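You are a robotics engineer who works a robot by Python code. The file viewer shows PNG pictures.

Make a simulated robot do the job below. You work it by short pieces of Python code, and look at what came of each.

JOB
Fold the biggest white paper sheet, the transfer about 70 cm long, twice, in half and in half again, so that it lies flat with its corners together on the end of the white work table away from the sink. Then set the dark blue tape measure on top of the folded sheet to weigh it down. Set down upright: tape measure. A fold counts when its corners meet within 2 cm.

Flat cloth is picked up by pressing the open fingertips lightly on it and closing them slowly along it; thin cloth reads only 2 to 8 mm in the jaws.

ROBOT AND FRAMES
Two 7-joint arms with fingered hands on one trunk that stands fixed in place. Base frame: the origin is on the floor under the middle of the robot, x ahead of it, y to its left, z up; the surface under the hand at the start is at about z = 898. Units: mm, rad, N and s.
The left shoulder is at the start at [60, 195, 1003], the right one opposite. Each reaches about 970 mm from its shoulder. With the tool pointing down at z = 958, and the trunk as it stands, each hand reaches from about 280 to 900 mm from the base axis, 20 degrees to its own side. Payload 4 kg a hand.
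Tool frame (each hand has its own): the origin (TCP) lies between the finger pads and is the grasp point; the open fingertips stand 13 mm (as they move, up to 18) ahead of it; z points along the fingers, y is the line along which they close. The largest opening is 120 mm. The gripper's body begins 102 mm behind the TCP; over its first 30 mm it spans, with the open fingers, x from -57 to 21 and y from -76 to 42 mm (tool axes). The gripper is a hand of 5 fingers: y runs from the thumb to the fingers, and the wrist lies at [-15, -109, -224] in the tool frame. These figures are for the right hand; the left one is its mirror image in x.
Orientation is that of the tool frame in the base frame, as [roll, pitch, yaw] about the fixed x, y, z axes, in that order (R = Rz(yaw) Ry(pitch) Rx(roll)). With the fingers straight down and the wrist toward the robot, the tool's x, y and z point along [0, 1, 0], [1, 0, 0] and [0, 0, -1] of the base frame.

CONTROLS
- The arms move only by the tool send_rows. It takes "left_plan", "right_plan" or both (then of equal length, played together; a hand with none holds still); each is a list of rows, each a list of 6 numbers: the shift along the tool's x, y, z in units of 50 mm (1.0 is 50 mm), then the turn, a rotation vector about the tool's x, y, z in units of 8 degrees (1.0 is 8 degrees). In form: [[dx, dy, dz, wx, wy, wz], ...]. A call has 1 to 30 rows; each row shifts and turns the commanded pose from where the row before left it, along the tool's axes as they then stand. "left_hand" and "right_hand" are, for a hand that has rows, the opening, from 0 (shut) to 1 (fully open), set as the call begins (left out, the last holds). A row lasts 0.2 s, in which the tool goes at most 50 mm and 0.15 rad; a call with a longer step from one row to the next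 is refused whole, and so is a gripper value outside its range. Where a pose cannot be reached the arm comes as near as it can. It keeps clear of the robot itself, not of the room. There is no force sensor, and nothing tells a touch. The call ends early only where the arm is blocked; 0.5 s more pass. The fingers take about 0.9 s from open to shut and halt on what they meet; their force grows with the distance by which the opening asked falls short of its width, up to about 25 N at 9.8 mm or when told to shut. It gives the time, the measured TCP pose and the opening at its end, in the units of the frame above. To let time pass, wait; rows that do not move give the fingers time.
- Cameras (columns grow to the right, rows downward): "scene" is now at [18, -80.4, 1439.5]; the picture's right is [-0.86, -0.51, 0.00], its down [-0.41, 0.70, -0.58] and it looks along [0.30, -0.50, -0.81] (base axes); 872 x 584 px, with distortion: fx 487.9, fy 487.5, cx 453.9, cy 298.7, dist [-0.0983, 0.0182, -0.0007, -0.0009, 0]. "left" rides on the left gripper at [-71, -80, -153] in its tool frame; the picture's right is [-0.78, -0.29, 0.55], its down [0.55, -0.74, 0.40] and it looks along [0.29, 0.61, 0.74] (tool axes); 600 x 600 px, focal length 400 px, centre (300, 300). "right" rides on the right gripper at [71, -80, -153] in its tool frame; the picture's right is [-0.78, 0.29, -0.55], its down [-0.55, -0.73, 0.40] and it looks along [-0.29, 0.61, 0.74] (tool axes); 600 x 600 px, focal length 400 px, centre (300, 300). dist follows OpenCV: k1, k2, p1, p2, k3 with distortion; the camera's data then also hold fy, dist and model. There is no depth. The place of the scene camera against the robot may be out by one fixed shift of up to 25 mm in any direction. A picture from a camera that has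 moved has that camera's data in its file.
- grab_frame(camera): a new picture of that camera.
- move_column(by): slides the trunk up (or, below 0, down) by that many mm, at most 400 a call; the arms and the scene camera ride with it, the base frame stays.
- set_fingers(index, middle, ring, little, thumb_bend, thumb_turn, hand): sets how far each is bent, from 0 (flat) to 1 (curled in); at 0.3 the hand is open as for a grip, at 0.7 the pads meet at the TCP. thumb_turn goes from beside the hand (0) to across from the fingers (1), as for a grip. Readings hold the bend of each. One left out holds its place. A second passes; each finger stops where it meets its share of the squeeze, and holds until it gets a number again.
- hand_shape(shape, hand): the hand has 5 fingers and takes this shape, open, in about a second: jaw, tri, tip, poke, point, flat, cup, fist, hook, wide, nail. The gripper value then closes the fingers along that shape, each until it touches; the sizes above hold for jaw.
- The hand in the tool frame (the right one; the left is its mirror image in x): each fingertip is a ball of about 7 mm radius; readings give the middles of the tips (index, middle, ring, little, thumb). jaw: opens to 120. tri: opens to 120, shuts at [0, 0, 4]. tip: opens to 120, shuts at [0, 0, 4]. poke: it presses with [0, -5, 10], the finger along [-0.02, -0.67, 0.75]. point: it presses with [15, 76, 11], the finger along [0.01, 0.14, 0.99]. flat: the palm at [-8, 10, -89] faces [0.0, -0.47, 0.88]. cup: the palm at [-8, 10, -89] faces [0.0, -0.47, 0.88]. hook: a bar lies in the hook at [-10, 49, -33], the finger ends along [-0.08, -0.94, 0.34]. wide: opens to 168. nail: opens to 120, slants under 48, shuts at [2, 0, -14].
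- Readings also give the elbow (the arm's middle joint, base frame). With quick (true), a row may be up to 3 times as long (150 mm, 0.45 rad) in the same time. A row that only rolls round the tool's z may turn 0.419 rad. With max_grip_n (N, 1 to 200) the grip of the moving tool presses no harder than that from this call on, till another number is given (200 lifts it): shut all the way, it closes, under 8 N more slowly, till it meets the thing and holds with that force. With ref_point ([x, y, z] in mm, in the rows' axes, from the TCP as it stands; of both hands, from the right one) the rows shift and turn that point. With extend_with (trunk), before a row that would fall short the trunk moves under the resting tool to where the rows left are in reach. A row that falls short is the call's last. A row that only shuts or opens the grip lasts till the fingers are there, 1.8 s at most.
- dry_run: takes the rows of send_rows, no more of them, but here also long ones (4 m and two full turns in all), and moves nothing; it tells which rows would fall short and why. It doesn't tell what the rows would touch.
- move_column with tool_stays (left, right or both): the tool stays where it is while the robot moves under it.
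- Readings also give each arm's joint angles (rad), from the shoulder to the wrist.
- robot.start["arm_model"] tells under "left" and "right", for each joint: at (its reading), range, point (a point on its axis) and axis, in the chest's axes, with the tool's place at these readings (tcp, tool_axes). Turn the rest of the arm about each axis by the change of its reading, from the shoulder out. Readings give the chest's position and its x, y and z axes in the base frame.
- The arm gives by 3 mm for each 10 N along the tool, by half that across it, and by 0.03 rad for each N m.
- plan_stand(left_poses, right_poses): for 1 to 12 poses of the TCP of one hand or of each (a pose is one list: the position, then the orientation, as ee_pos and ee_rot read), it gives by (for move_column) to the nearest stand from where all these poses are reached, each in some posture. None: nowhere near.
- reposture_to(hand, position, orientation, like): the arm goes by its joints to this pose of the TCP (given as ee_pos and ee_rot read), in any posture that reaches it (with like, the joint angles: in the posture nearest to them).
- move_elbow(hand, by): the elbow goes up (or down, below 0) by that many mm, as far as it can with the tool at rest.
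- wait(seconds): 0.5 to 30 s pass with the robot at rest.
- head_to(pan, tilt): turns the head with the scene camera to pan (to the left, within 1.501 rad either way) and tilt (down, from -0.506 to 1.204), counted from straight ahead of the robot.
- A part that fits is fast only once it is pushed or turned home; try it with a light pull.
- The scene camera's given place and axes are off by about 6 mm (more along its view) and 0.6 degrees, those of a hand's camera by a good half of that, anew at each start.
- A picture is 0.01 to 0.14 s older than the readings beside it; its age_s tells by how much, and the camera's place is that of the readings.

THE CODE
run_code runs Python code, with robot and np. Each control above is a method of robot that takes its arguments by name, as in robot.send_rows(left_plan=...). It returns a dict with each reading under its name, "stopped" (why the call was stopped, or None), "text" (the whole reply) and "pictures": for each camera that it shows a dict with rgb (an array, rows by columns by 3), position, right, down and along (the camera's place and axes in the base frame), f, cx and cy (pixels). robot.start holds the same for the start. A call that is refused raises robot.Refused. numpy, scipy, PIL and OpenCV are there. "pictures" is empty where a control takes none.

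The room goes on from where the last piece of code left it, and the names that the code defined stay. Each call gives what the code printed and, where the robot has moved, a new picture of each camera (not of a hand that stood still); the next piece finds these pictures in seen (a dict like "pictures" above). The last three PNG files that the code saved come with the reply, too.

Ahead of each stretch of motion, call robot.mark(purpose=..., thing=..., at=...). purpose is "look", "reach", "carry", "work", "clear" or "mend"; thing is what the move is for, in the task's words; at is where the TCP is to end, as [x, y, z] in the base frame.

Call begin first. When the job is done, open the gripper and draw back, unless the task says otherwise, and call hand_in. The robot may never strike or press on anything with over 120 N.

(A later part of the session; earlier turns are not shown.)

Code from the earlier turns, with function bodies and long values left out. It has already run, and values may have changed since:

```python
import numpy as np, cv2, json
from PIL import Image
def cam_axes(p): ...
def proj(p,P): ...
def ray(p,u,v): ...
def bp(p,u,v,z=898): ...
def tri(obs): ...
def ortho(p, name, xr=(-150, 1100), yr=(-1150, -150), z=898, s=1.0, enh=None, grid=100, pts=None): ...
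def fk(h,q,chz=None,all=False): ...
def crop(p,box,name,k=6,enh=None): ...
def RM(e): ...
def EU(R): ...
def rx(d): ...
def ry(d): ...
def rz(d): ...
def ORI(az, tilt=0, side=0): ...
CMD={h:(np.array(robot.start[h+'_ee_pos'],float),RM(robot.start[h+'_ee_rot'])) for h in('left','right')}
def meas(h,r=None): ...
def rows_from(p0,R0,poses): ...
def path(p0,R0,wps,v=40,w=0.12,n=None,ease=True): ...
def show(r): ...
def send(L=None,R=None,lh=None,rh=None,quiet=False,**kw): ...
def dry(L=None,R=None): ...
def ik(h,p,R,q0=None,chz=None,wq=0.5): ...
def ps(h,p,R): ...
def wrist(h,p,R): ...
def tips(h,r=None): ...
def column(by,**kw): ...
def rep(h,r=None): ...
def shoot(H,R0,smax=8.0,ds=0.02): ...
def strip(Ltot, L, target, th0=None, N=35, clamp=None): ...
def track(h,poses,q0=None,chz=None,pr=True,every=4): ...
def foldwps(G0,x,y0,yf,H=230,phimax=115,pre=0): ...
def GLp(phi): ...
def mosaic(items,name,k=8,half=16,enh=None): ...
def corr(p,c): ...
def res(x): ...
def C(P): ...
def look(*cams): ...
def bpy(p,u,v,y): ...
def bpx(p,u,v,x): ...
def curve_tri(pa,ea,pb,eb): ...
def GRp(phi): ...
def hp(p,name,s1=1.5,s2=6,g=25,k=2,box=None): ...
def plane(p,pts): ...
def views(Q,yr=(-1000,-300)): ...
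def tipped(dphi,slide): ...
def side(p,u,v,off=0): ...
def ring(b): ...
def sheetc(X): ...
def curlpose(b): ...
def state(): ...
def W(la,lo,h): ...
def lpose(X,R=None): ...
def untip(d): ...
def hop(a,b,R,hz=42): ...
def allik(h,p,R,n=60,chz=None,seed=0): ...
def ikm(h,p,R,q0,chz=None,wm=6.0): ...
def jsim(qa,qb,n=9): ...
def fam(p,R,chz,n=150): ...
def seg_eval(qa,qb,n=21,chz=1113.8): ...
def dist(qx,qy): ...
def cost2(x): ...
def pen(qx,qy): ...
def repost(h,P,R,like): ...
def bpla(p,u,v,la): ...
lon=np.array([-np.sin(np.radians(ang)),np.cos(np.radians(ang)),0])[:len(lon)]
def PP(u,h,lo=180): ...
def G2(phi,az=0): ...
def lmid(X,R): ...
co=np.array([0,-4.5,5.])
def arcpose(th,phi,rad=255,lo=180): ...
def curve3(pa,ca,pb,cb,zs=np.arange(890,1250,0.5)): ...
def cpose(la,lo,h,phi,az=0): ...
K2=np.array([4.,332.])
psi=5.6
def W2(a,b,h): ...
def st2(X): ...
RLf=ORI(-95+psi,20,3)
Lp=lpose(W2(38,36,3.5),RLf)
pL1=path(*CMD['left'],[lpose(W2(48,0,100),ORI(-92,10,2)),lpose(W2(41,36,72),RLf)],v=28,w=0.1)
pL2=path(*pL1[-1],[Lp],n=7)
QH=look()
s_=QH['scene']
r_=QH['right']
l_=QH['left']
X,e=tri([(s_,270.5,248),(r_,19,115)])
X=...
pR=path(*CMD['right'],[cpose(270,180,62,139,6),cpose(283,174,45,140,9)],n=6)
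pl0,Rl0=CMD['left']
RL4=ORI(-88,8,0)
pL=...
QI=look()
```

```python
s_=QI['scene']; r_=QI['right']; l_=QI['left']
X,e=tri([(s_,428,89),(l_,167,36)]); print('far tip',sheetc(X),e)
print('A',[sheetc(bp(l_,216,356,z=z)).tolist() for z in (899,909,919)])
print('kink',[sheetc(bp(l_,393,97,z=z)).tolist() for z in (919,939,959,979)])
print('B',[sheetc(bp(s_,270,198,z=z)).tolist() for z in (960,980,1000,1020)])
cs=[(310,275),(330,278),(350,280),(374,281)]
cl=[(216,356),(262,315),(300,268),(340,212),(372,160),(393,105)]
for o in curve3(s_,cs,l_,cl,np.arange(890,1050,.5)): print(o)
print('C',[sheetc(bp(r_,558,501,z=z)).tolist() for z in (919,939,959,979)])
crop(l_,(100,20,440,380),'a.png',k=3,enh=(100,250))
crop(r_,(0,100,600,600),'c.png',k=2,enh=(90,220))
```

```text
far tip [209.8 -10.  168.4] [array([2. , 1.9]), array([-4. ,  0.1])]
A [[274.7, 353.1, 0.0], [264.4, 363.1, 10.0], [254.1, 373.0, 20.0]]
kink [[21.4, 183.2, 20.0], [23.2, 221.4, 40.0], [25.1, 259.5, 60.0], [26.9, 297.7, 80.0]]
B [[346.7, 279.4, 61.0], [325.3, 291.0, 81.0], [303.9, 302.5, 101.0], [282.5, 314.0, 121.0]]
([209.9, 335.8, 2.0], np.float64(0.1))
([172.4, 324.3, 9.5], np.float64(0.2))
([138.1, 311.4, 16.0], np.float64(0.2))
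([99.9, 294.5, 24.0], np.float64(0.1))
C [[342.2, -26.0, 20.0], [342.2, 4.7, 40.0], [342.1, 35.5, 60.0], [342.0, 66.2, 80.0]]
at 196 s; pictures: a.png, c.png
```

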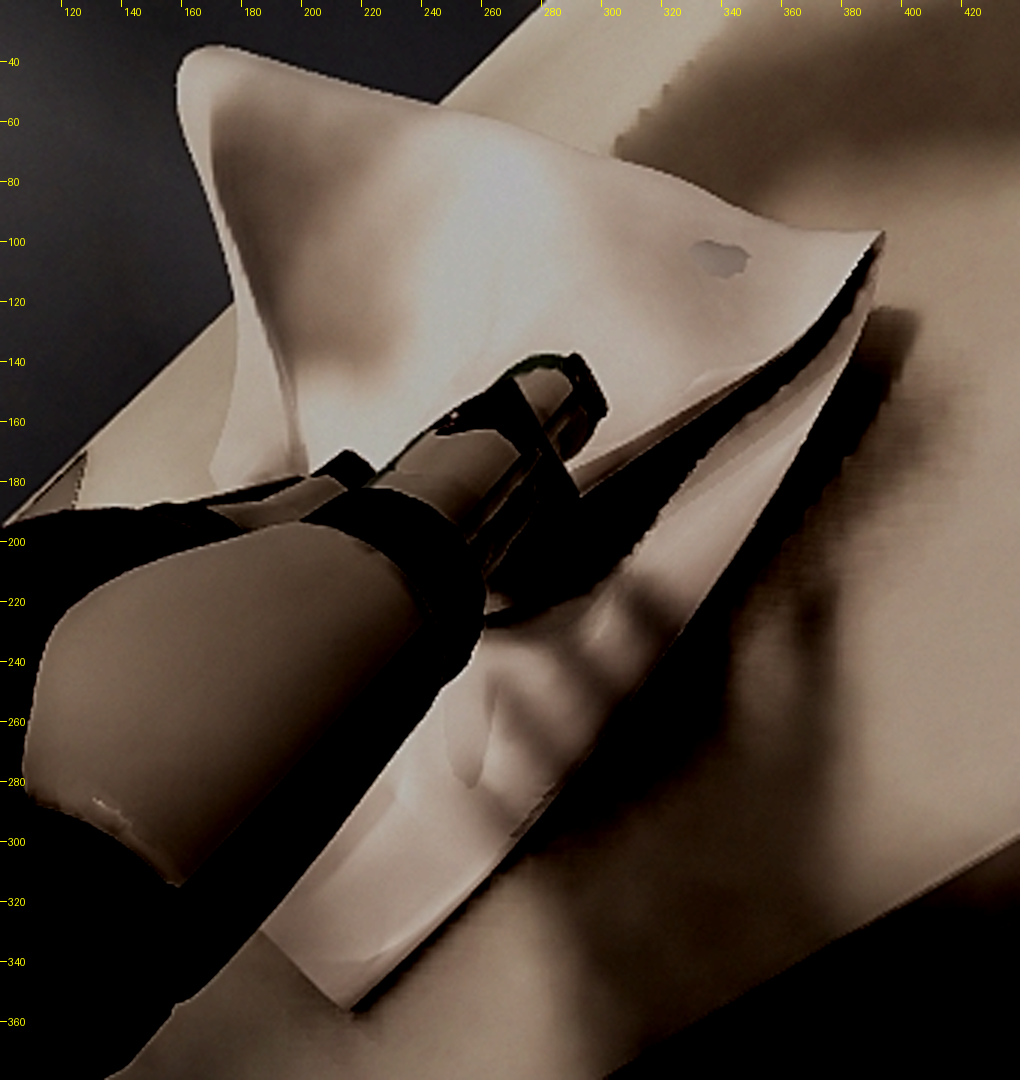

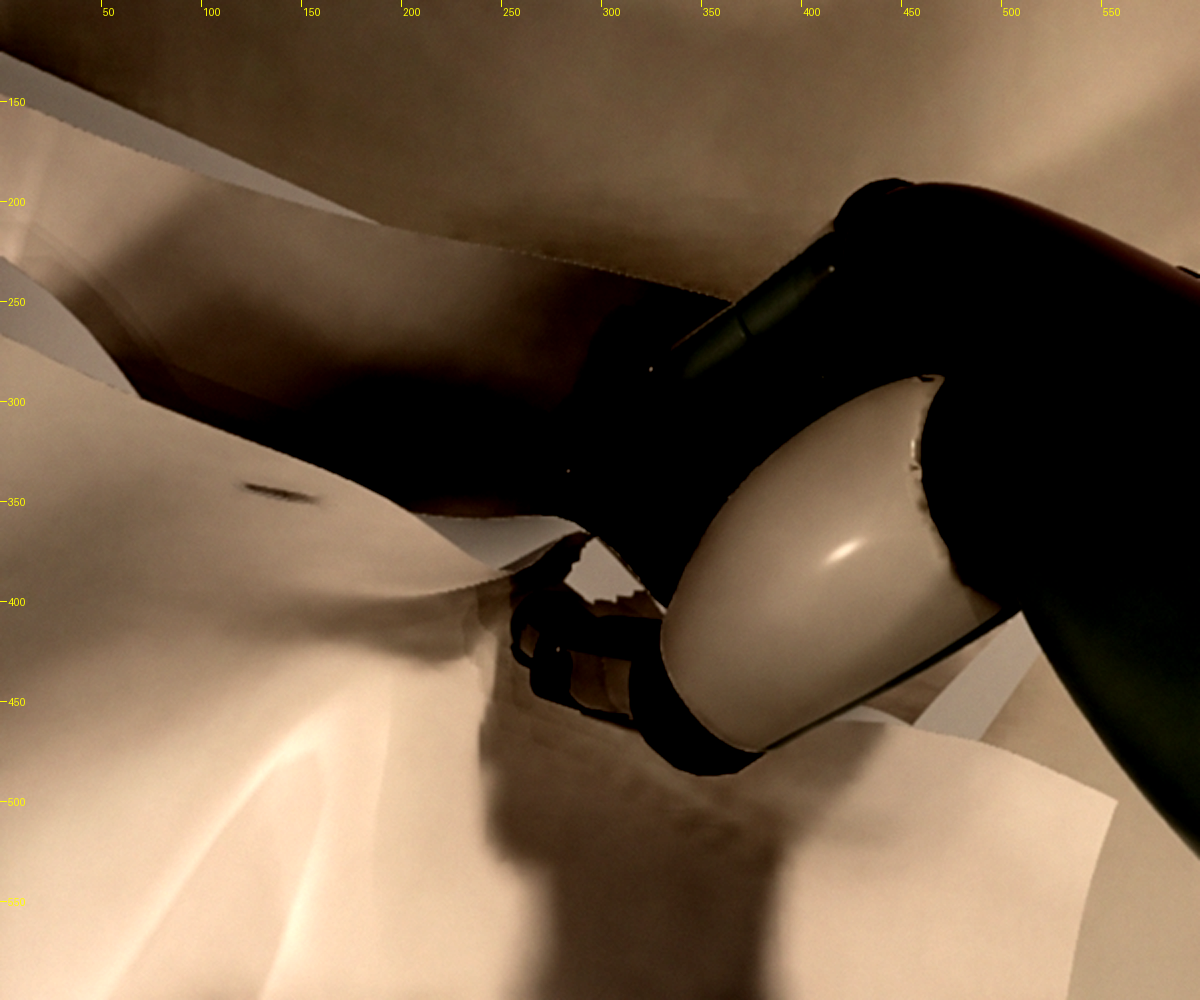

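```python
crop(s_,(255,165,385,295),'a.png',k=9,enh=(70,240))
cs=[(290,214),(305,225),(320,235),(340,245),(364,255)]
cl=[(393,97),(378,118),(360,138),(330,158),(292,180),(260,200),(200,235)]
for o in curve3(s_,cs,l_,cl,np.arange(890,1050,.5)): print(o)
for uv in cs: print([sheetc(bp(s_,*uv,z=z)).tolist() for z in (960,980,1000)])
for uv in cl[:5]: print('l',[sheetc(bp(l_,*uv,z=z)).tolist() for z in (950,965,980)])
```

```text
([247.7, 310.3, 102.5], np.float64(50.0))
([218.3, 309.0, 94.0], np.float64(15.4))
([190.8, 306.1, 85.5], np.float64(0.3))
([156.8, 298.9, 77.5], np.float64(0.5))
([119.5, 287.1, 67.5], np.float64(0.3))
[[287.9, 286.9, 61.0], [268.5, 298.2, 81.0], [249.2, 309.4, 101.0]]
[[248.0, 290.6, 61.0], [230.0, 301.7, 81.0], [212.0, 312.9, 101.0]]
[[211.3, 292.5, 61.0], [194.6, 303.6, 81.0], [177.8, 314.7, 101.0]]
[[169.4, 289.7, 61.0], [154.2, 300.9, 81.0], [138.9, 312.1, 101.0]]
[[124.0, 283.4, 61.0], [110.3, 294.8, 81.0], [96.5, 306.2, 101.0]]
l [[24.2, 242.4, 51.0], [25.6, 271.0, 66.0], [27.0, 299.6, 81.0]]
l [[42.4, 256.2, 51.0], [42.2, 283.6, 66.0], [42.1, 311.1, 81.0]]
l [[62.1, 265.6, 51.0], [60.2, 292.3, 66.0], [58.4, 318.9, 81.0]]
l [[91.6, 263.5, 51.0], [87.3, 290.3, 66.0], [82.9, 317.2, 81.0]]
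l [[131.7, 255.7, 51.0], [124.0, 283.2, 66.0], [116.2, 310.7, 81.0]]
at 196 s; pictures: a.png
```

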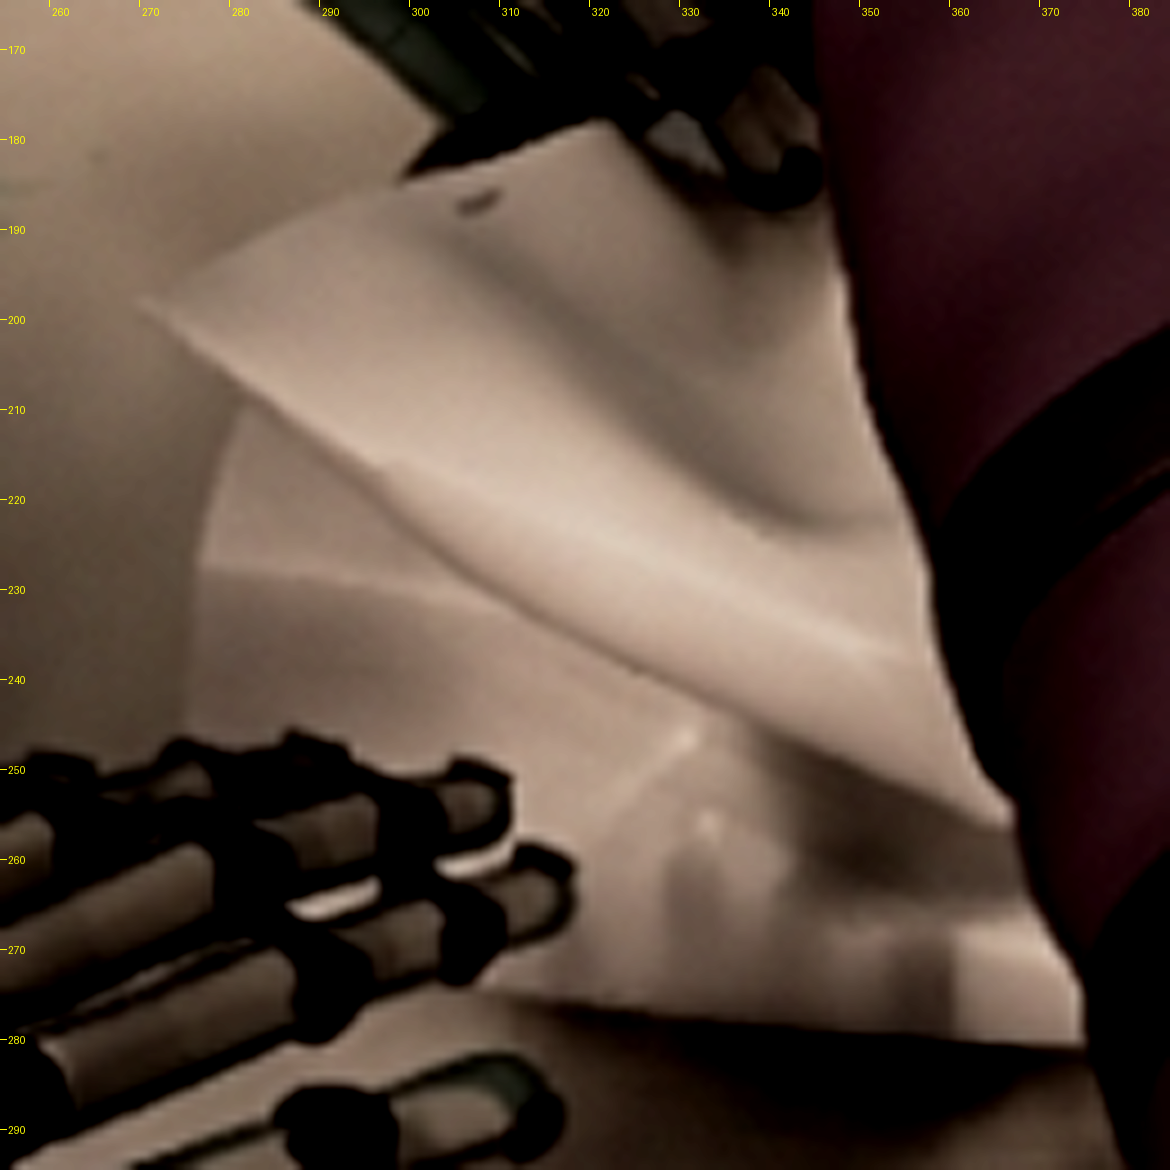

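```python
K2=np.array([10.,258.]); psi=20.5
RLf=ORI(-95+psi,23,0)
Lp=lpose(W2(160,48,3.5),RLf)
pL1=path(*CMD['left'],[lpose(W2(162,25,138),ORI(-79,17,0)),lpose(W2(160,64,122),RLf)],v=30,w=0.1)
pL2=path(*pL1[-1],[lpose(W2(160,60,80),RLf),lpose(W2(160,52,35),RLf),Lp],n=9)
pL=pL1+pL2
pR=[CMD['right']]*(len(pL1)+1)+path(*CMD['right'],[cpose(300,188,45,140,14)],n=8)
print(len(pL),dry(L=pL,R=pR))
robot.mark(purpose='work',thing='near edge of the folded transfer sheet, pinning all layers',at=[float(v) for v in Lp[0]])
r=send(L=pL,R=pR); rep('left'); print([st2(t).tolist() for t in tips('left')])
QJ=look()
crop(QJ['scene'],(230,60,600,380),'a.png',k=3,enh=(60,210))
```

```text
15 every row is in reach
left fingertips at the last pose, as now bent (base frame): [[420.0, -449.0, 901.0], [444.0, -455.0, 900.0], [464.0, -439.0, 901.0], [479.0, -405.0, 905.0], [373.0, -412.0, 910.0]]
right fingertips at the last pose, as now bent (base frame): [[564.0, -540.0, 939.0], [567.0, -559.0, 939.0], [572.0, -573.0, 944.0], [587.0, -586.0, 952.0], [557.0, -548.0, 951.0]]
left [ 406.8 -353.8  837.6] [2.715 0.003 0.283] w 114.2 err [ 1.3 -1.7  8.2] 1.6 q [-1.1   1.18 -0.2   1.94 -0.39 -0.76  0.14] elb [ 223.  -51. 1310.]
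right [ 566.8 -545.2  940.4] [-2.262 -0.003  1.727] w 0.0 err [-1.1  1.2 -3.4] 0.4 q [ 0.59  1.01  0.55  0.78 -0.88  1.6  -0.3 ] elb [ 331. -397. 1212.]
clock 199.5 chest [0.7, -2.6, 1113.4] stopped None
left [ 406.8 -353.8  837.6] err [ 1.3 -1.7  8.2] w 114.2 tipz [909.9 909.6 908.9 911.4 917.3] tool [[-11.0, 117.2, -26.1], [11.0, 129.5, -20.3], [-47.7, 75.4, -53.1]]
[[140.4, 35.2, 10.9], [162.6, 48.6, 10.6], [183.8, 35.7, 9.9], [207.8, 6.5, 12.4], [103.1, -13.6, 18.3]]
at 200 s; pictures: scene, right, left, a.png
```

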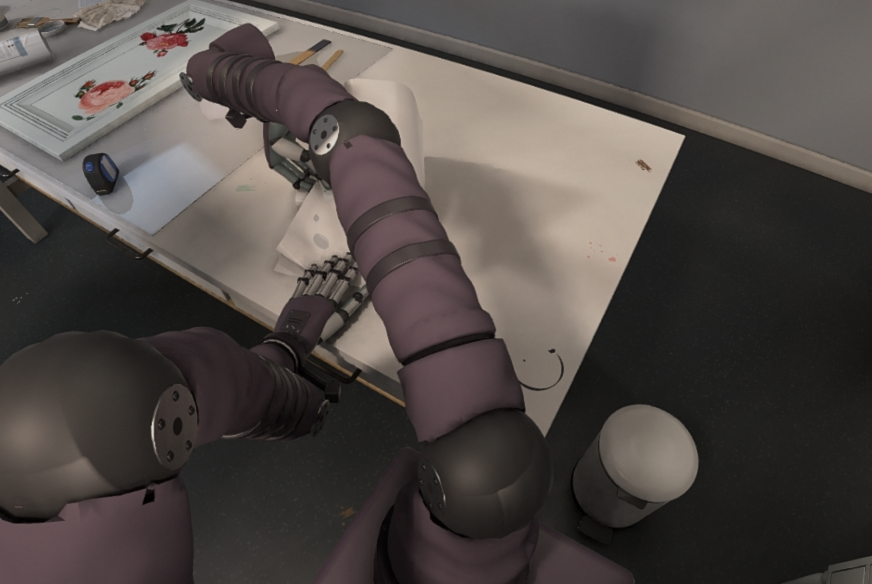

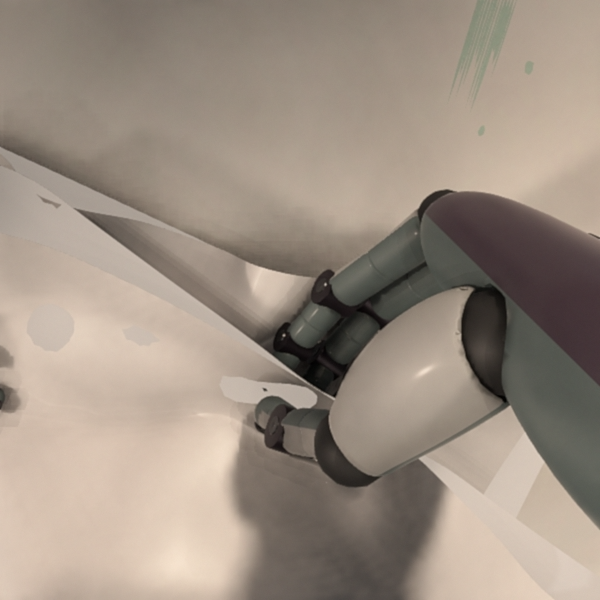

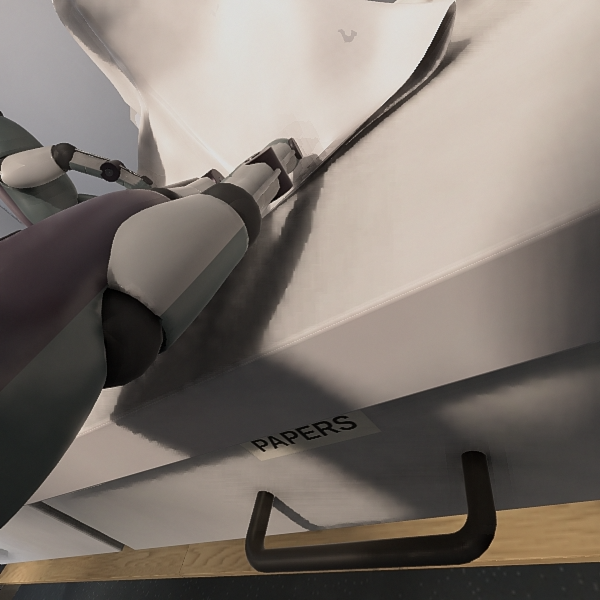

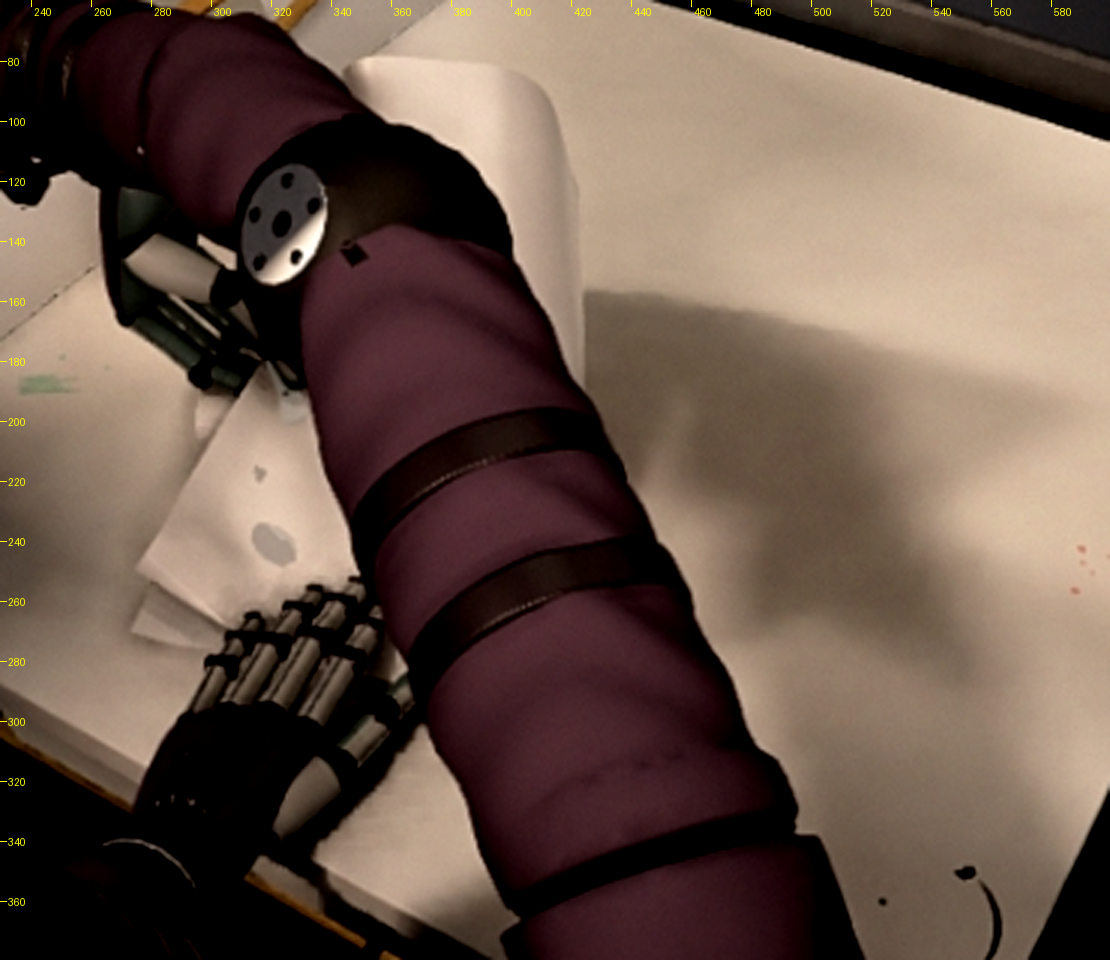

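```python
s_=QJ['scene']; r_=QJ['right']; l_=QJ['left']
print('A',[st2(bp(s_,273,270,z=z)).tolist() for z in (899,909,919)])
print('B',[st2(bp(s_,274,249,z=z)).tolist() for z in (909,919,929,939)])
print('kink',[st2(bp(l_,455,0,z=z)).tolist() for z in (919,929,939,949)])
d=ray(l_,455,0);o=np.array(l_['position']); print([st2(o+d*t).tolist() for t in (200,230,260,290,320)])
for uv in [(0,148),(100,193),(160,218)]: print('B1',[st2(bp(r_,*uv,z=z)).tolist() for z in (899,909,919)])
for uv in [(0,222),(100,270),(200,322)]: print('B2',[st2(bp(r_,*uv,z=z)).tolist() for z in (909,919,929,939)])
for uv in [(0,152),(78,211),(180,292)]: print('T2',[st2(bp(r_,*uv,z=z)).tolist() for z in (909,919,929,939)])
print('pinch',st2(meas('right')[0]+meas('right')[1]@co))
for uv in [(345,80),(405,85),(422,130)]: print('far',[st2(bp(s_,*uv,z=z)).tolist() for z in (979,1019,1059)])
crop(s_,(255,165,385,295),'a.png',k=9,enh=(70,240))
crop(r_,(0,100,600,600),'c.png',k=2,enh=(90,220))
crop(l_,(0,0,520,260),'b.png',k=3,enh=(60,250))
```

```text
A [[282.1, -7.4, 0.0], [275.5, -14.0, 10.0], [269.0, -20.6, 20.0]]
B [[295.7, 29.3, 10.0], [288.8, 22.0, 20.0], [281.8, 14.6, 30.0], [274.9, 7.4, 40.0]]
kink [[15.0, -8.3, 20.0], [41.3, -87.0, 30.0], [67.5, -165.9, 40.0], [93.8, -244.8, 50.0]]
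[[16.2, -11.6, 20.4], [6.8, 16.7, 16.8], [-2.6, 44.9, 13.3], [-12.0, 73.2, 9.7], [-21.5, 101.5, 6.1]]
B1 [[278.8, 7.7, 0.0], [281.2, 12.5, 10.0], [283.5, 17.2, 20.0]]
B1 [[282.3, 50.7, 0.0], [284.5, 53.3, 10.0], [286.7, 55.8, 20.0]]
B1 [[285.5, 78.7, 0.0], [287.5, 79.9, 10.0], [289.5, 81.1, 20.0]]
B2 [[252.0, 22.6, 10.0], [255.9, 26.7, 20.0], [259.7, 30.9, 30.0], [263.6, 35.1, 40.0]]
B2 [[252.3, 66.8, 10.0], [256.1, 68.6, 20.0], [259.9, 70.6, 30.0], [263.7, 72.4, 40.0]]
B2 [[250.6, 118.4, 10.0], [254.5, 117.6, 20.0], [258.5, 116.8, 30.0], [262.4, 115.9, 40.0]]
T2 [[279.7, 13.0, 10.0], [282.1, 17.6, 20.0], [284.5, 22.3, 30.0], [286.9, 27.0, 40.0]]
T2 [[272.6, 48.3, 10.0], [275.4, 51.2, 20.0], [278.2, 54.0, 30.0], [281.0, 56.9, 40.0]]
T2 [[260.1, 103.1, 10.0], [263.5, 103.0, 20.0], [266.9, 103.0, 30.0], [270.3, 103.0, 40.0]]
pinch [246.4 165.7  41.7]
far [[327.1, 459.7, 80.0], [293.8, 396.1, 120.0], [260.3, 332.5, 160.0]]
far [[194.9, 471.5, 80.0], [170.8, 407.1, 120.0], [146.9, 342.7, 160.0]]
far [[113.2, 326.5, 80.0], [95.0, 272.4, 120.0], [76.8, 218.3, 160.0]]
at 200 s; pictures: a.png, c.png, b.png
```

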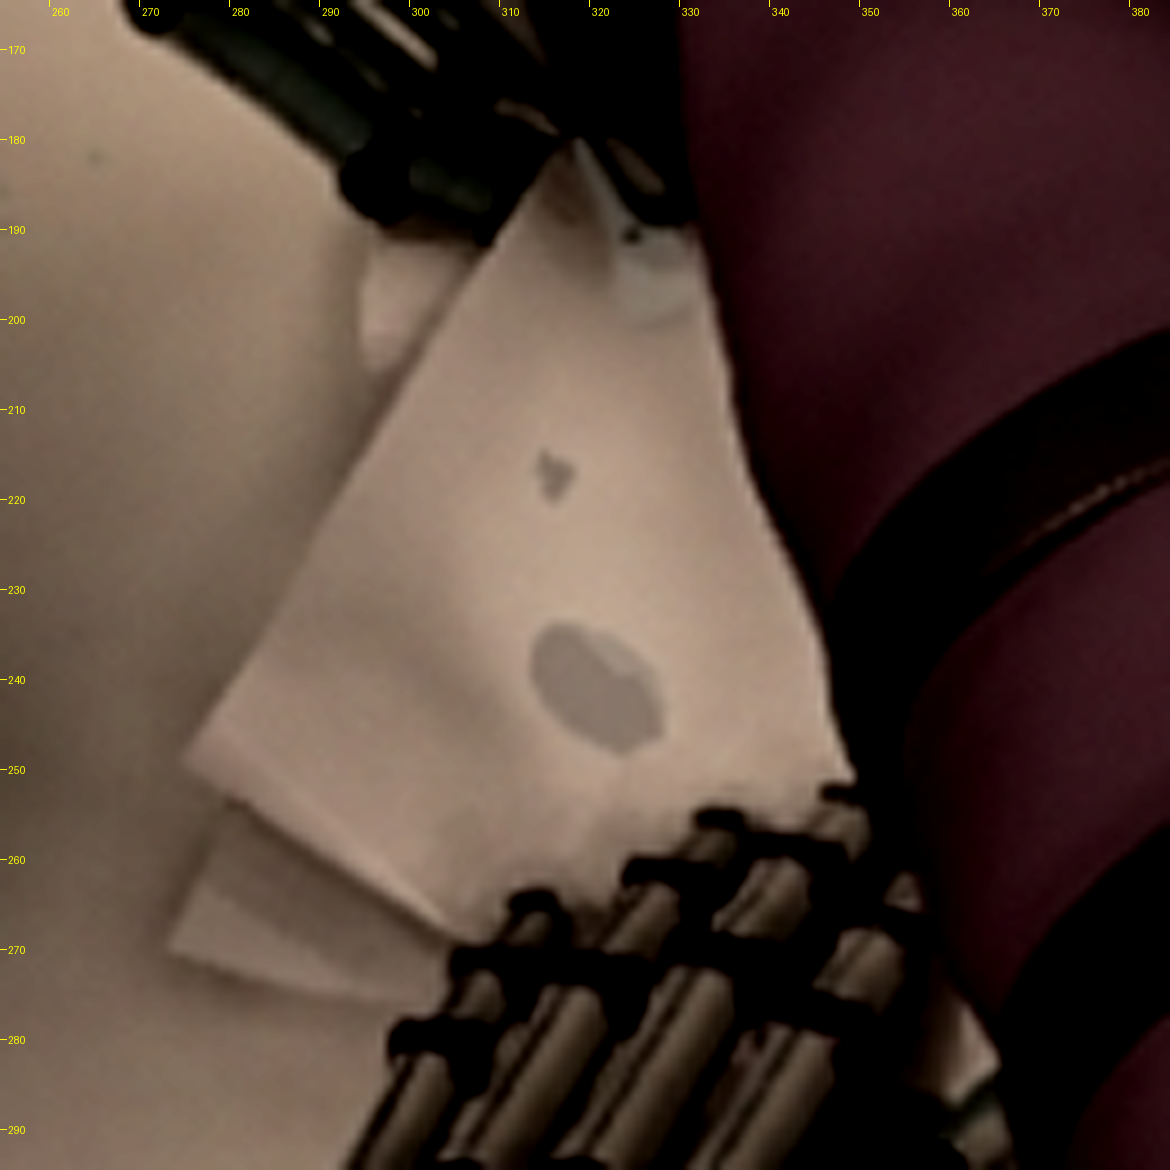

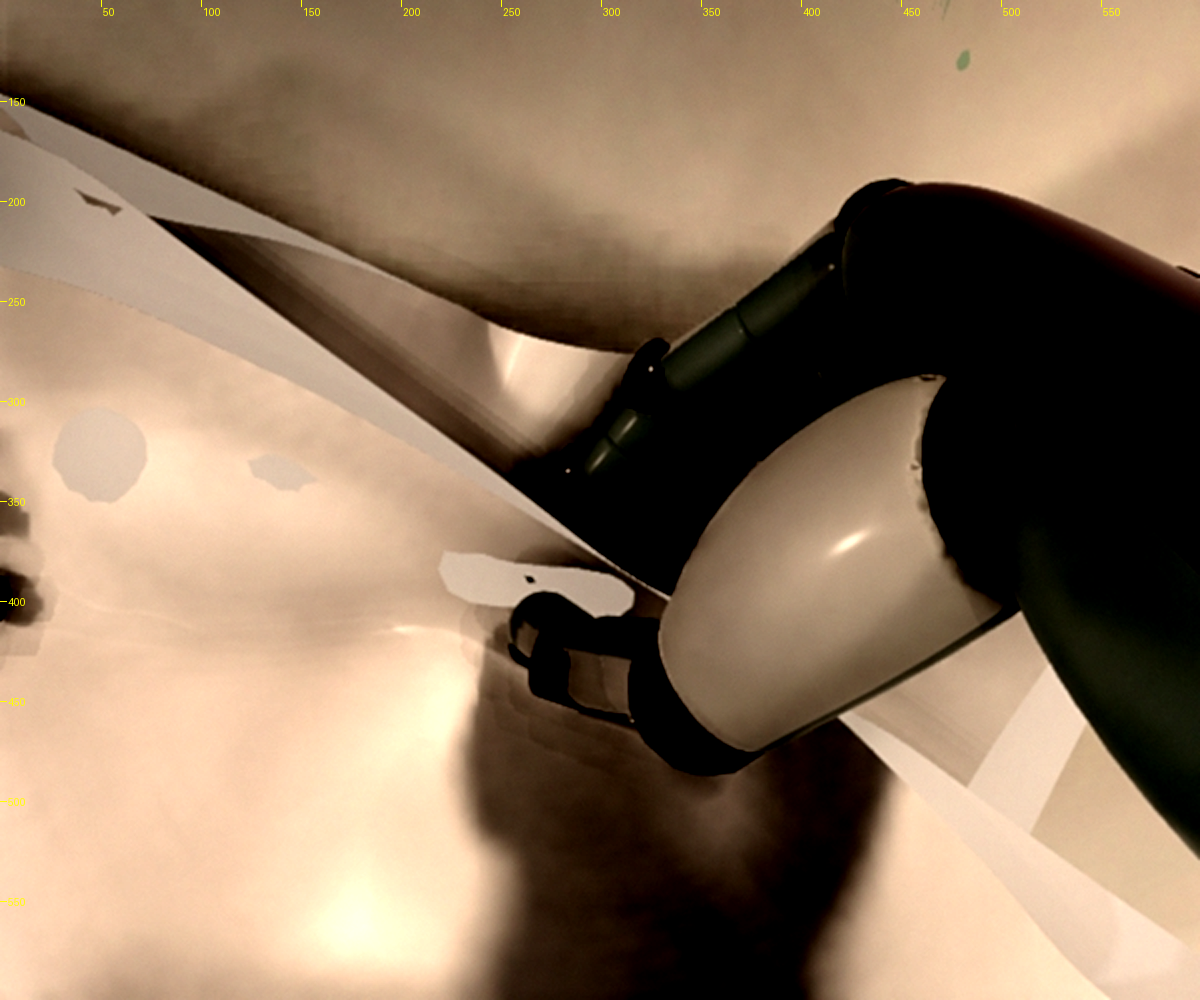

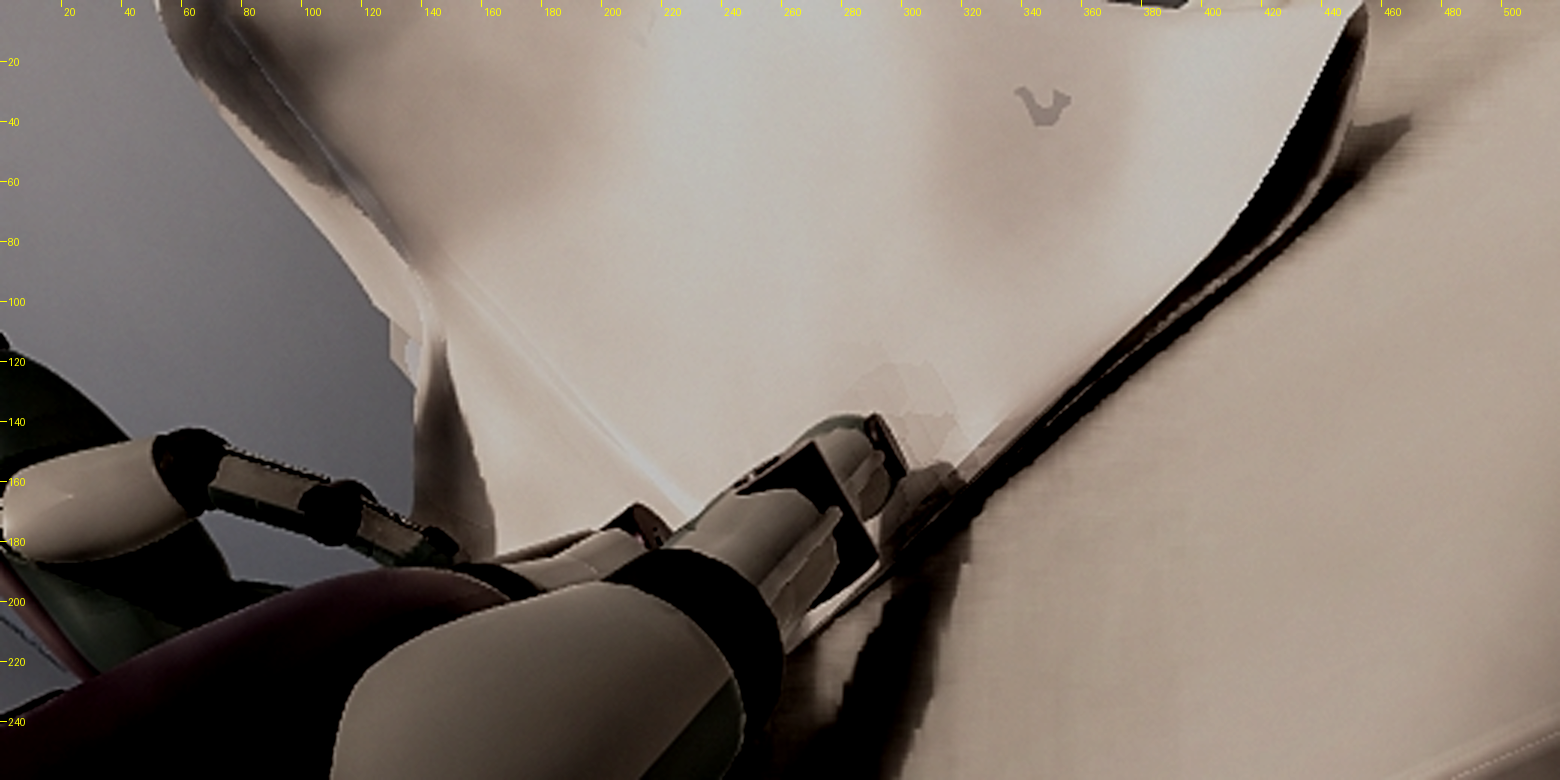

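```python
p0,R0=CMD['right']
def G3(phi,az): return rz(az)@ry(phi)@ORI(0,90)   # az: world azimuth of the fold's inward direction
k1=(p0-R0[:,2]*22+[0,0,6],R0)
k2=(W2(292,166,88),G3(132,9)); k3=(W2(285,150,175),G3(116,8)); k4=(W2(170,120,265),G3(95,10)); k5=(W2(0,90,245),G3(78,14))
pR0=[(p0,R0)]*2+path(p0,R0,[k1],n=2)
pR=pR0+path(*k1,[k2,k3,k4,k5],v=42,w=0.12)
print(len(pR),dry(R=pR))
o=track('right',pR,every=3)
for tipb,az in [(30,20),(180,10),(330,0)]:
    R=ORI(az,18); P=W2(50,tipb,5)-R@np.array([-10.8,129.2,-20.8])
    q,e,m,el=ikm('right',P,R,o[-1][0]); print(P.round(),q.round(2),round(e,1),round(m,2),el.round(),wrist('right',P,R).round())
```

```text
17 every row is in reach
right fingertips at the last pose, as now bent (base frame): [[304.0, -532.0, 1138.0], [307.0, -549.0, 1141.0], [309.0, -565.0, 1144.0], [311.0, -580.0, 1159.0], [291.0, -541.0, 1138.0]]
   0 [ 568. -546.  944.] e 0 [ 0.58  1.03  0.55  0.73 -0.89  1.61 -0.32] elb [ 338. -395. 1203.] wr [ 671. -545. 1171.]
   3 [ 585. -544.  964.] e 0 [ 0.52  1.21  0.92  0.39 -1.28  1.81 -0.41] elb [ 368. -363. 1160.] wr [ 687. -543. 1191.]
   6 [ 601. -525. 1031.] e 0 [ 0.05  1.08 -1.21  0.56  0.77  1.56 -0.78] elb [ 374. -295. 1241.] wr [ 636. -535. 1277.]
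   9 [ 551. -521. 1130.] e 0 [-0.27  0.74 -1.37  1.05  0.82  1.37 -1.02] elb [ 304. -253. 1363.] wr [ 511. -543. 1375.]
   12 [ 439. -524. 1164.] e 0 [-0.73  0.45 -1.8   1.5   0.88  1.25 -1.35] elb [ 194. -238. 1439.] wr [ 340. -559. 1390.]
   15 [ 322. -537. 1149.] e 0 [-0.91  0.38 -2.27  1.73  1.05  1.42 -1.79] elb [ 148. -247. 1453.] wr [ 182. -586. 1350.]
   16 [ 303. -539. 1144.] e 0 [-0.91  0.35 -2.32  1.76  1.07  1.45 -1.85] elb [ 142. -254. 1453.] wr [ 158. -591. 1340.]
[ 222. -498.  844.] [-0.77 -0.54 -2.05  2.1   0.61  0.75 -2.34] 0.0 0.46 [ -57. -445. 1335.] [  64. -571. 1024.]
[ 258. -622.  844.] [-0.9  -0.69 -2.03  1.79  0.43  0.7  -1.99] 0.0 0.54 [ -61. -478. 1288.] [  91. -667. 1024.]
[ 298. -746.  844.] [-1.1  -0.85 -2.03  1.43  0.19  0.68 -1.65] 0.0 0.53 [ -36. -515. 1230.] [ 126. -761. 1024.]
at 200 s; pictures: scene
```

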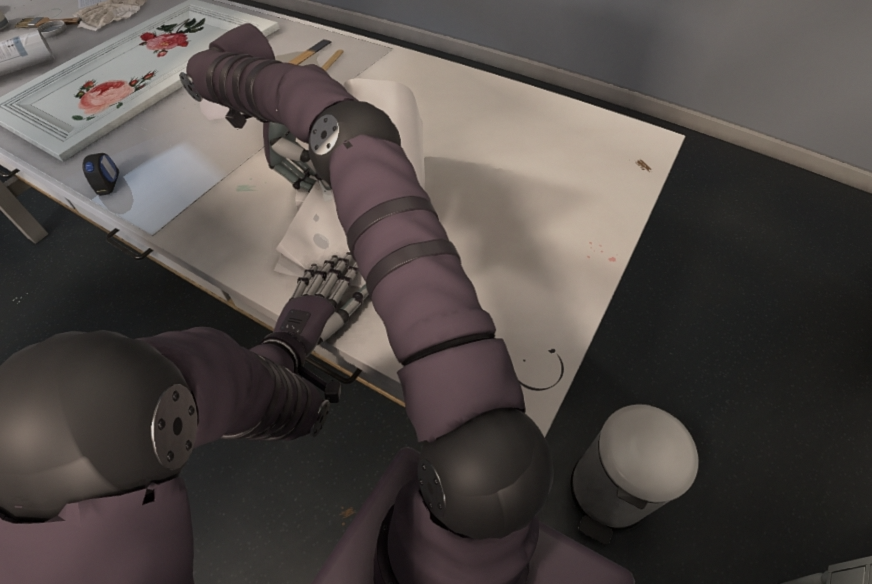

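```python
k1=(p0-R0[:,2]*20+[0,0,6],G3(134,8))
k2=(W2(290,166,88),G3(120,6)); k3=(W2(280,155,175),G3(106,5)); k4=(W2(165,130,262),G3(90,8)); k5=(W2(-10,100,235),G3(76,14))
pR0=[(p0,R0)]*2+path(p0,R0,[k1],n=2)
pR=pR0+path(*k1,[k2,k3,k4,k5],v=42,w=0.12)
print(len(pR),dry(R=pR))
o=track('right',pR,every=2)
```

```text
17 every row is in reach
right fingertips at the last pose, as now bent (base frame): [[297.0, -544.0, 1128.0], [300.0, -562.0, 1131.0], [302.0, -578.0, 1134.0], [304.0, -593.0, 1149.0], [284.0, -553.0, 1127.0]]
   0 [ 568. -546.  944.] e 0 [ 0.58  1.03  0.55  0.73 -0.89  1.61 -0.32] elb [ 338. -395. 1203.] wr [ 671. -545. 1171.]
   2 [ 576. -545.  953.] e 0 [ 0.59  1.    0.57  0.75 -0.87  1.58 -0.31] elb [ 332. -397. 1212.] wr [ 666. -547. 1185.]
   4 [ 591. -541.  965.] e 0 [ 0.62  0.94  0.59  0.83 -0.83  1.47 -0.28] elb [ 318. -405. 1233.] wr [ 655. -548. 1206.]
   6 [ 601. -533. 1001.] e 0 [ 0.73  0.72  0.64  1.11 -0.73  1.21 -0.21] elb [ 265. -422. 1290.] wr [ 607. -547. 1250.]
   8 [ 585. -527. 1086.] e 0 [ 0.87  0.47  0.73  1.3  -0.55  1.05 -0.26] elb [ 197. -414. 1355.] wr [ 536. -547. 1330.]
   10 [ 518. -531. 1147.] e 0 [ 1.11  0.17  0.77  1.47 -0.17  0.94 -0.54] elb [ 122. -374. 1413.] wr [ 433. -557. 1380.]
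   12 [ 440. -536. 1161.] e 0 [ 1.25 -0.07  0.6   1.61  0.36  0.94 -1.04] elb [  81. -315. 1446.] wr [ 325. -570. 1379.]
   14 [ 359. -544. 1153.] e 0 [ 1.31 -0.18  0.34  1.71  0.7   1.1  -1.47] elb [  64. -285. 1456.] wr [ 222. -589. 1356.]
   16 [ 296. -551. 1134.] e 0 [ 1.36 -0.2   0.16  1.78  0.84  1.25 -1.75] elb [  59. -285. 1456.] wr [ 144. -605. 1325.]
at 200 s; pictures: scene
```

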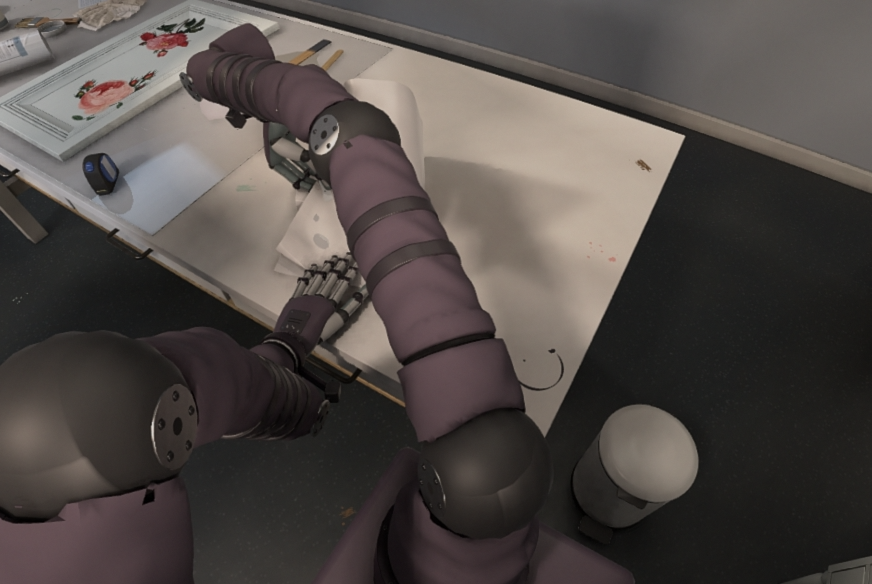

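```python
pR=pR0+path(*k1,[k2,k3],v=36,w=0.12)
robot.mark(purpose='clear',thing='end of the transfer sheet',at=[float(v) for v in k3[0]])
r=send(R=pR,rh=0.35,max_grip_n=25)
QK=look()
crop(QK['scene'],(230,40,600,360),'a.png',k=3,enh=(60,210))
Image.fromarray(QK['left']['rgb']).save('b.png')
```

```text
left [ 406.2 -353.4  835.6] [2.714 0.003 0.277] w 114.2 err [ 0.7 -1.3  6.2] 1.6 q [-1.09  1.18 -0.2   1.94 -0.39 -0.77  0.14] elb [ 222.  -49. 1311.]
right [ 587.8 -527.8 1074.3] [-2.863 -0.003  1.661] w 42.7 err [-2.  -0.8  0.3] 0.2 q [ 0.87  0.5   0.75  1.3  -0.6   1.06 -0.22] elb [ 203. -419. 1350.]
clock 203.2 chest [1.7, -2.0, 1115.7] stopped None
at 203 s; pictures: scene, right, left, a.png, b.png
```

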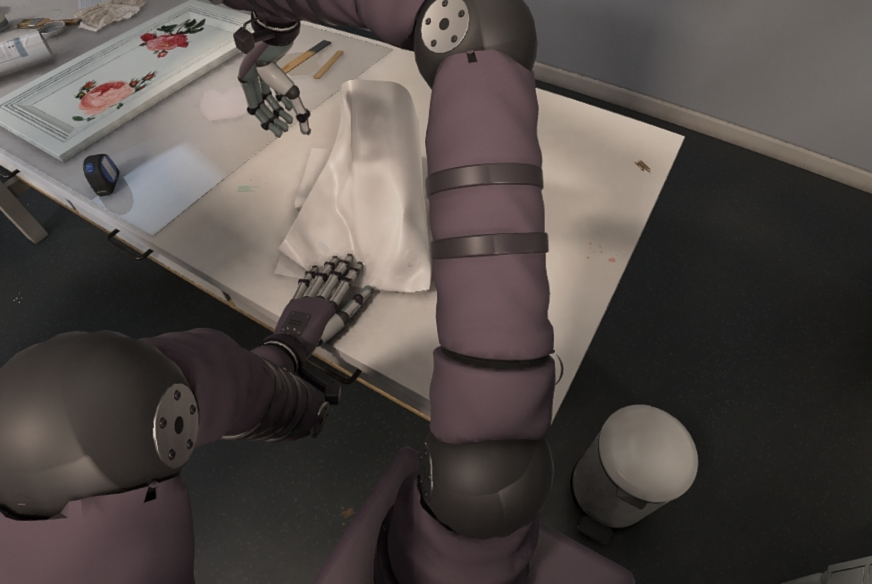

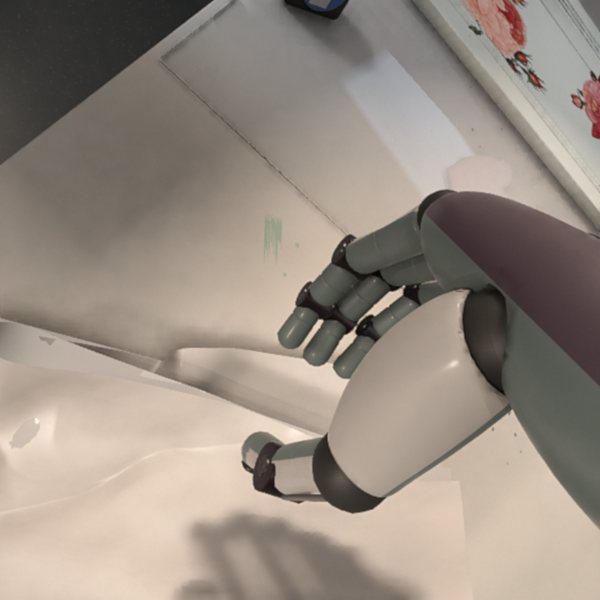

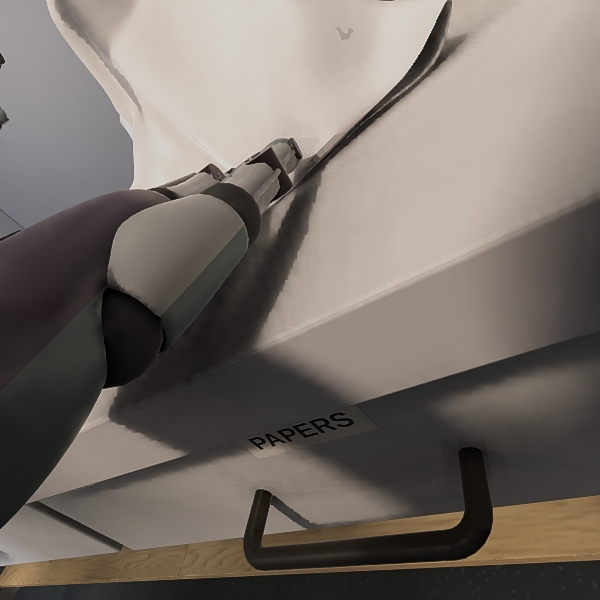

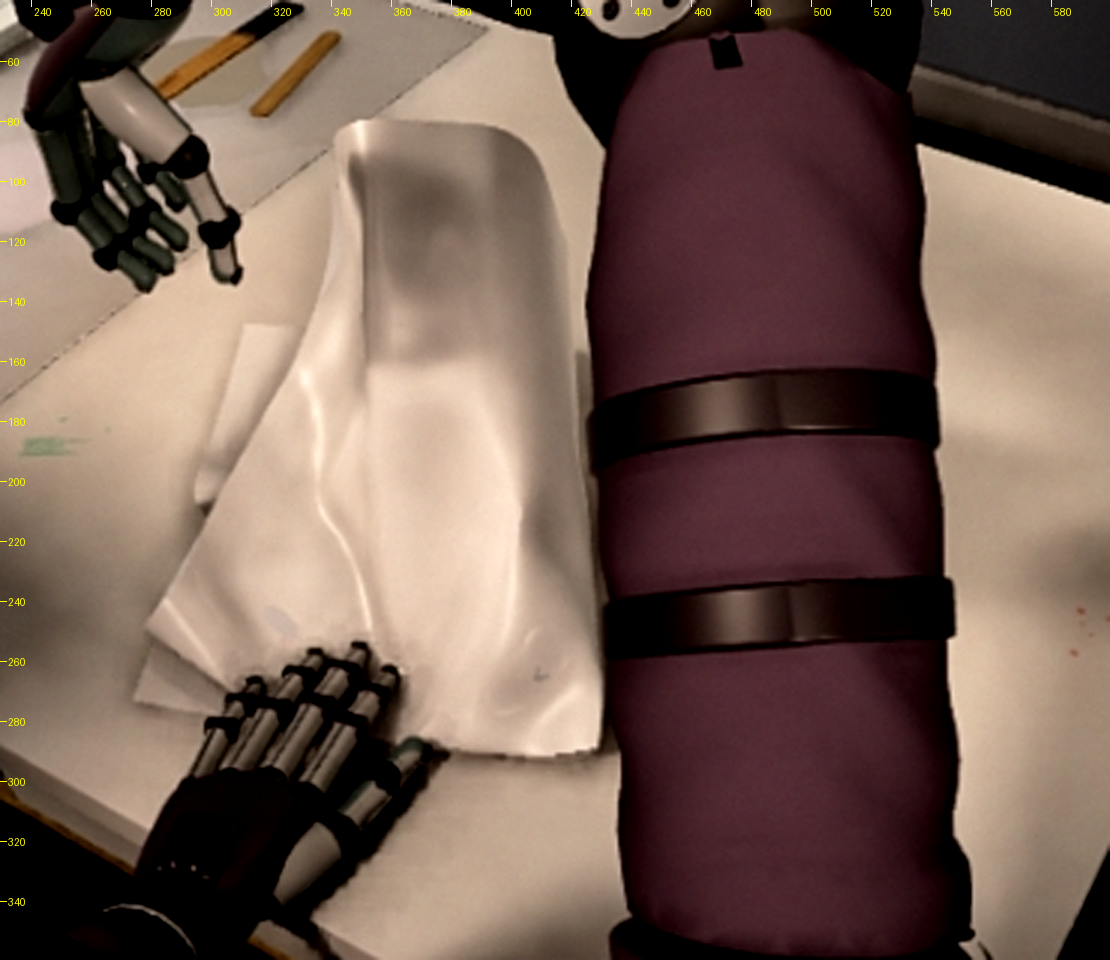

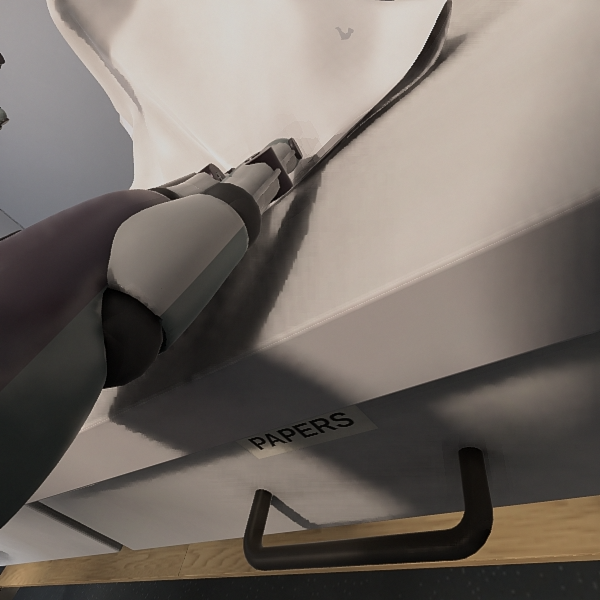

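```python
s_=QK['scene']; r_=QK['right']
print('C',[st2(bp(r_,460,481,z=z)).tolist() for z in (959,999,1039)])
for uv in [(341,83),(350,80),(395,82),(412,110)]: print(uv,[st2(bp(s_,*uv,z=z)).tolist() for z in (1019,1039,1059,1079)])
print('Dtop',[st2(bp(s_,311,148,z=z)).tolist() for z in (899,919,939,959)])
print('kink',[st2(bp(s_,429,289,z=z)).tolist() for z in (909,919,929,939)])
k4=(W2(165,125,272),G3(90,8)); k5=(W2(-30,100,250),G3(76,14))
pR=path(*CMD['right'],[(W2(250,145,235),G3(99,6)),k4,k5],v=42,w=0.12)
robot.mark(purpose='reach',thing='bend of the second fold of the transfer sheet',at=[float(v) for v in k5[0]])
r=send(R=pR)
QL=look()
crop(QL['scene'],(230,40,600,360),'a.png',k=3,enh=(60,210))
```

```text
C [[267.5, 396.4, 60.0], [265.8, 351.8, 100.0], [264.2, 307.2, 140.0]]
(341, 83) [[298.6, 386.8, 120.0], [281.7, 355.4, 140.0], [264.9, 324.1, 160.0], [248.0, 292.8, 180.0]]
(350, 80) [[285.2, 401.5, 120.0], [268.9, 369.7, 140.0], [252.5, 337.7, 160.0], [236.2, 305.9, 180.0]]
(395, 82) [[194.6, 416.0, 120.0], [181.7, 383.5, 140.0], [168.8, 351.1, 160.0], [156.0, 318.7, 180.0]]
(412, 110) [[131.8, 330.4, 120.0], [121.4, 301.2, 140.0], [110.8, 272.0, 160.0], [100.4, 242.8, 180.0]]
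Dtop [[360.8, 318.5, 0.0], [345.2, 295.2, 20.0], [329.6, 271.8, 40.0], [313.9, 248.5, 60.0]]
kink [[10.7, 16.1, 10.0], [8.4, 9.0, 20.0], [5.9, 1.9, 30.0], [3.5, -5.2, 40.0]]
left [ 405.8 -352.9  835.6] [2.714 0.003 0.277] w 114.2 err [ 0.3 -0.8  6.2] 1.6 q [-1.09  1.18 -0.2   1.94 -0.39 -0.77  0.14] elb [ 222.  -52. 1310.]
right [ 274.9 -556.3 1149.5] [2.898e+00 1.000e-03 1.814e+00] w 42.7 err [-1.4  0.5  0.5] 0.1 q [ 1.47 -0.22  0.19  1.75  0.86  1.34 -1.77] elb [  60. -278. 1456.]
clock 206.0 chest [1.0, -2.3, 1114.0] stopped None
at 206 s; pictures: scene, right, a.png
```

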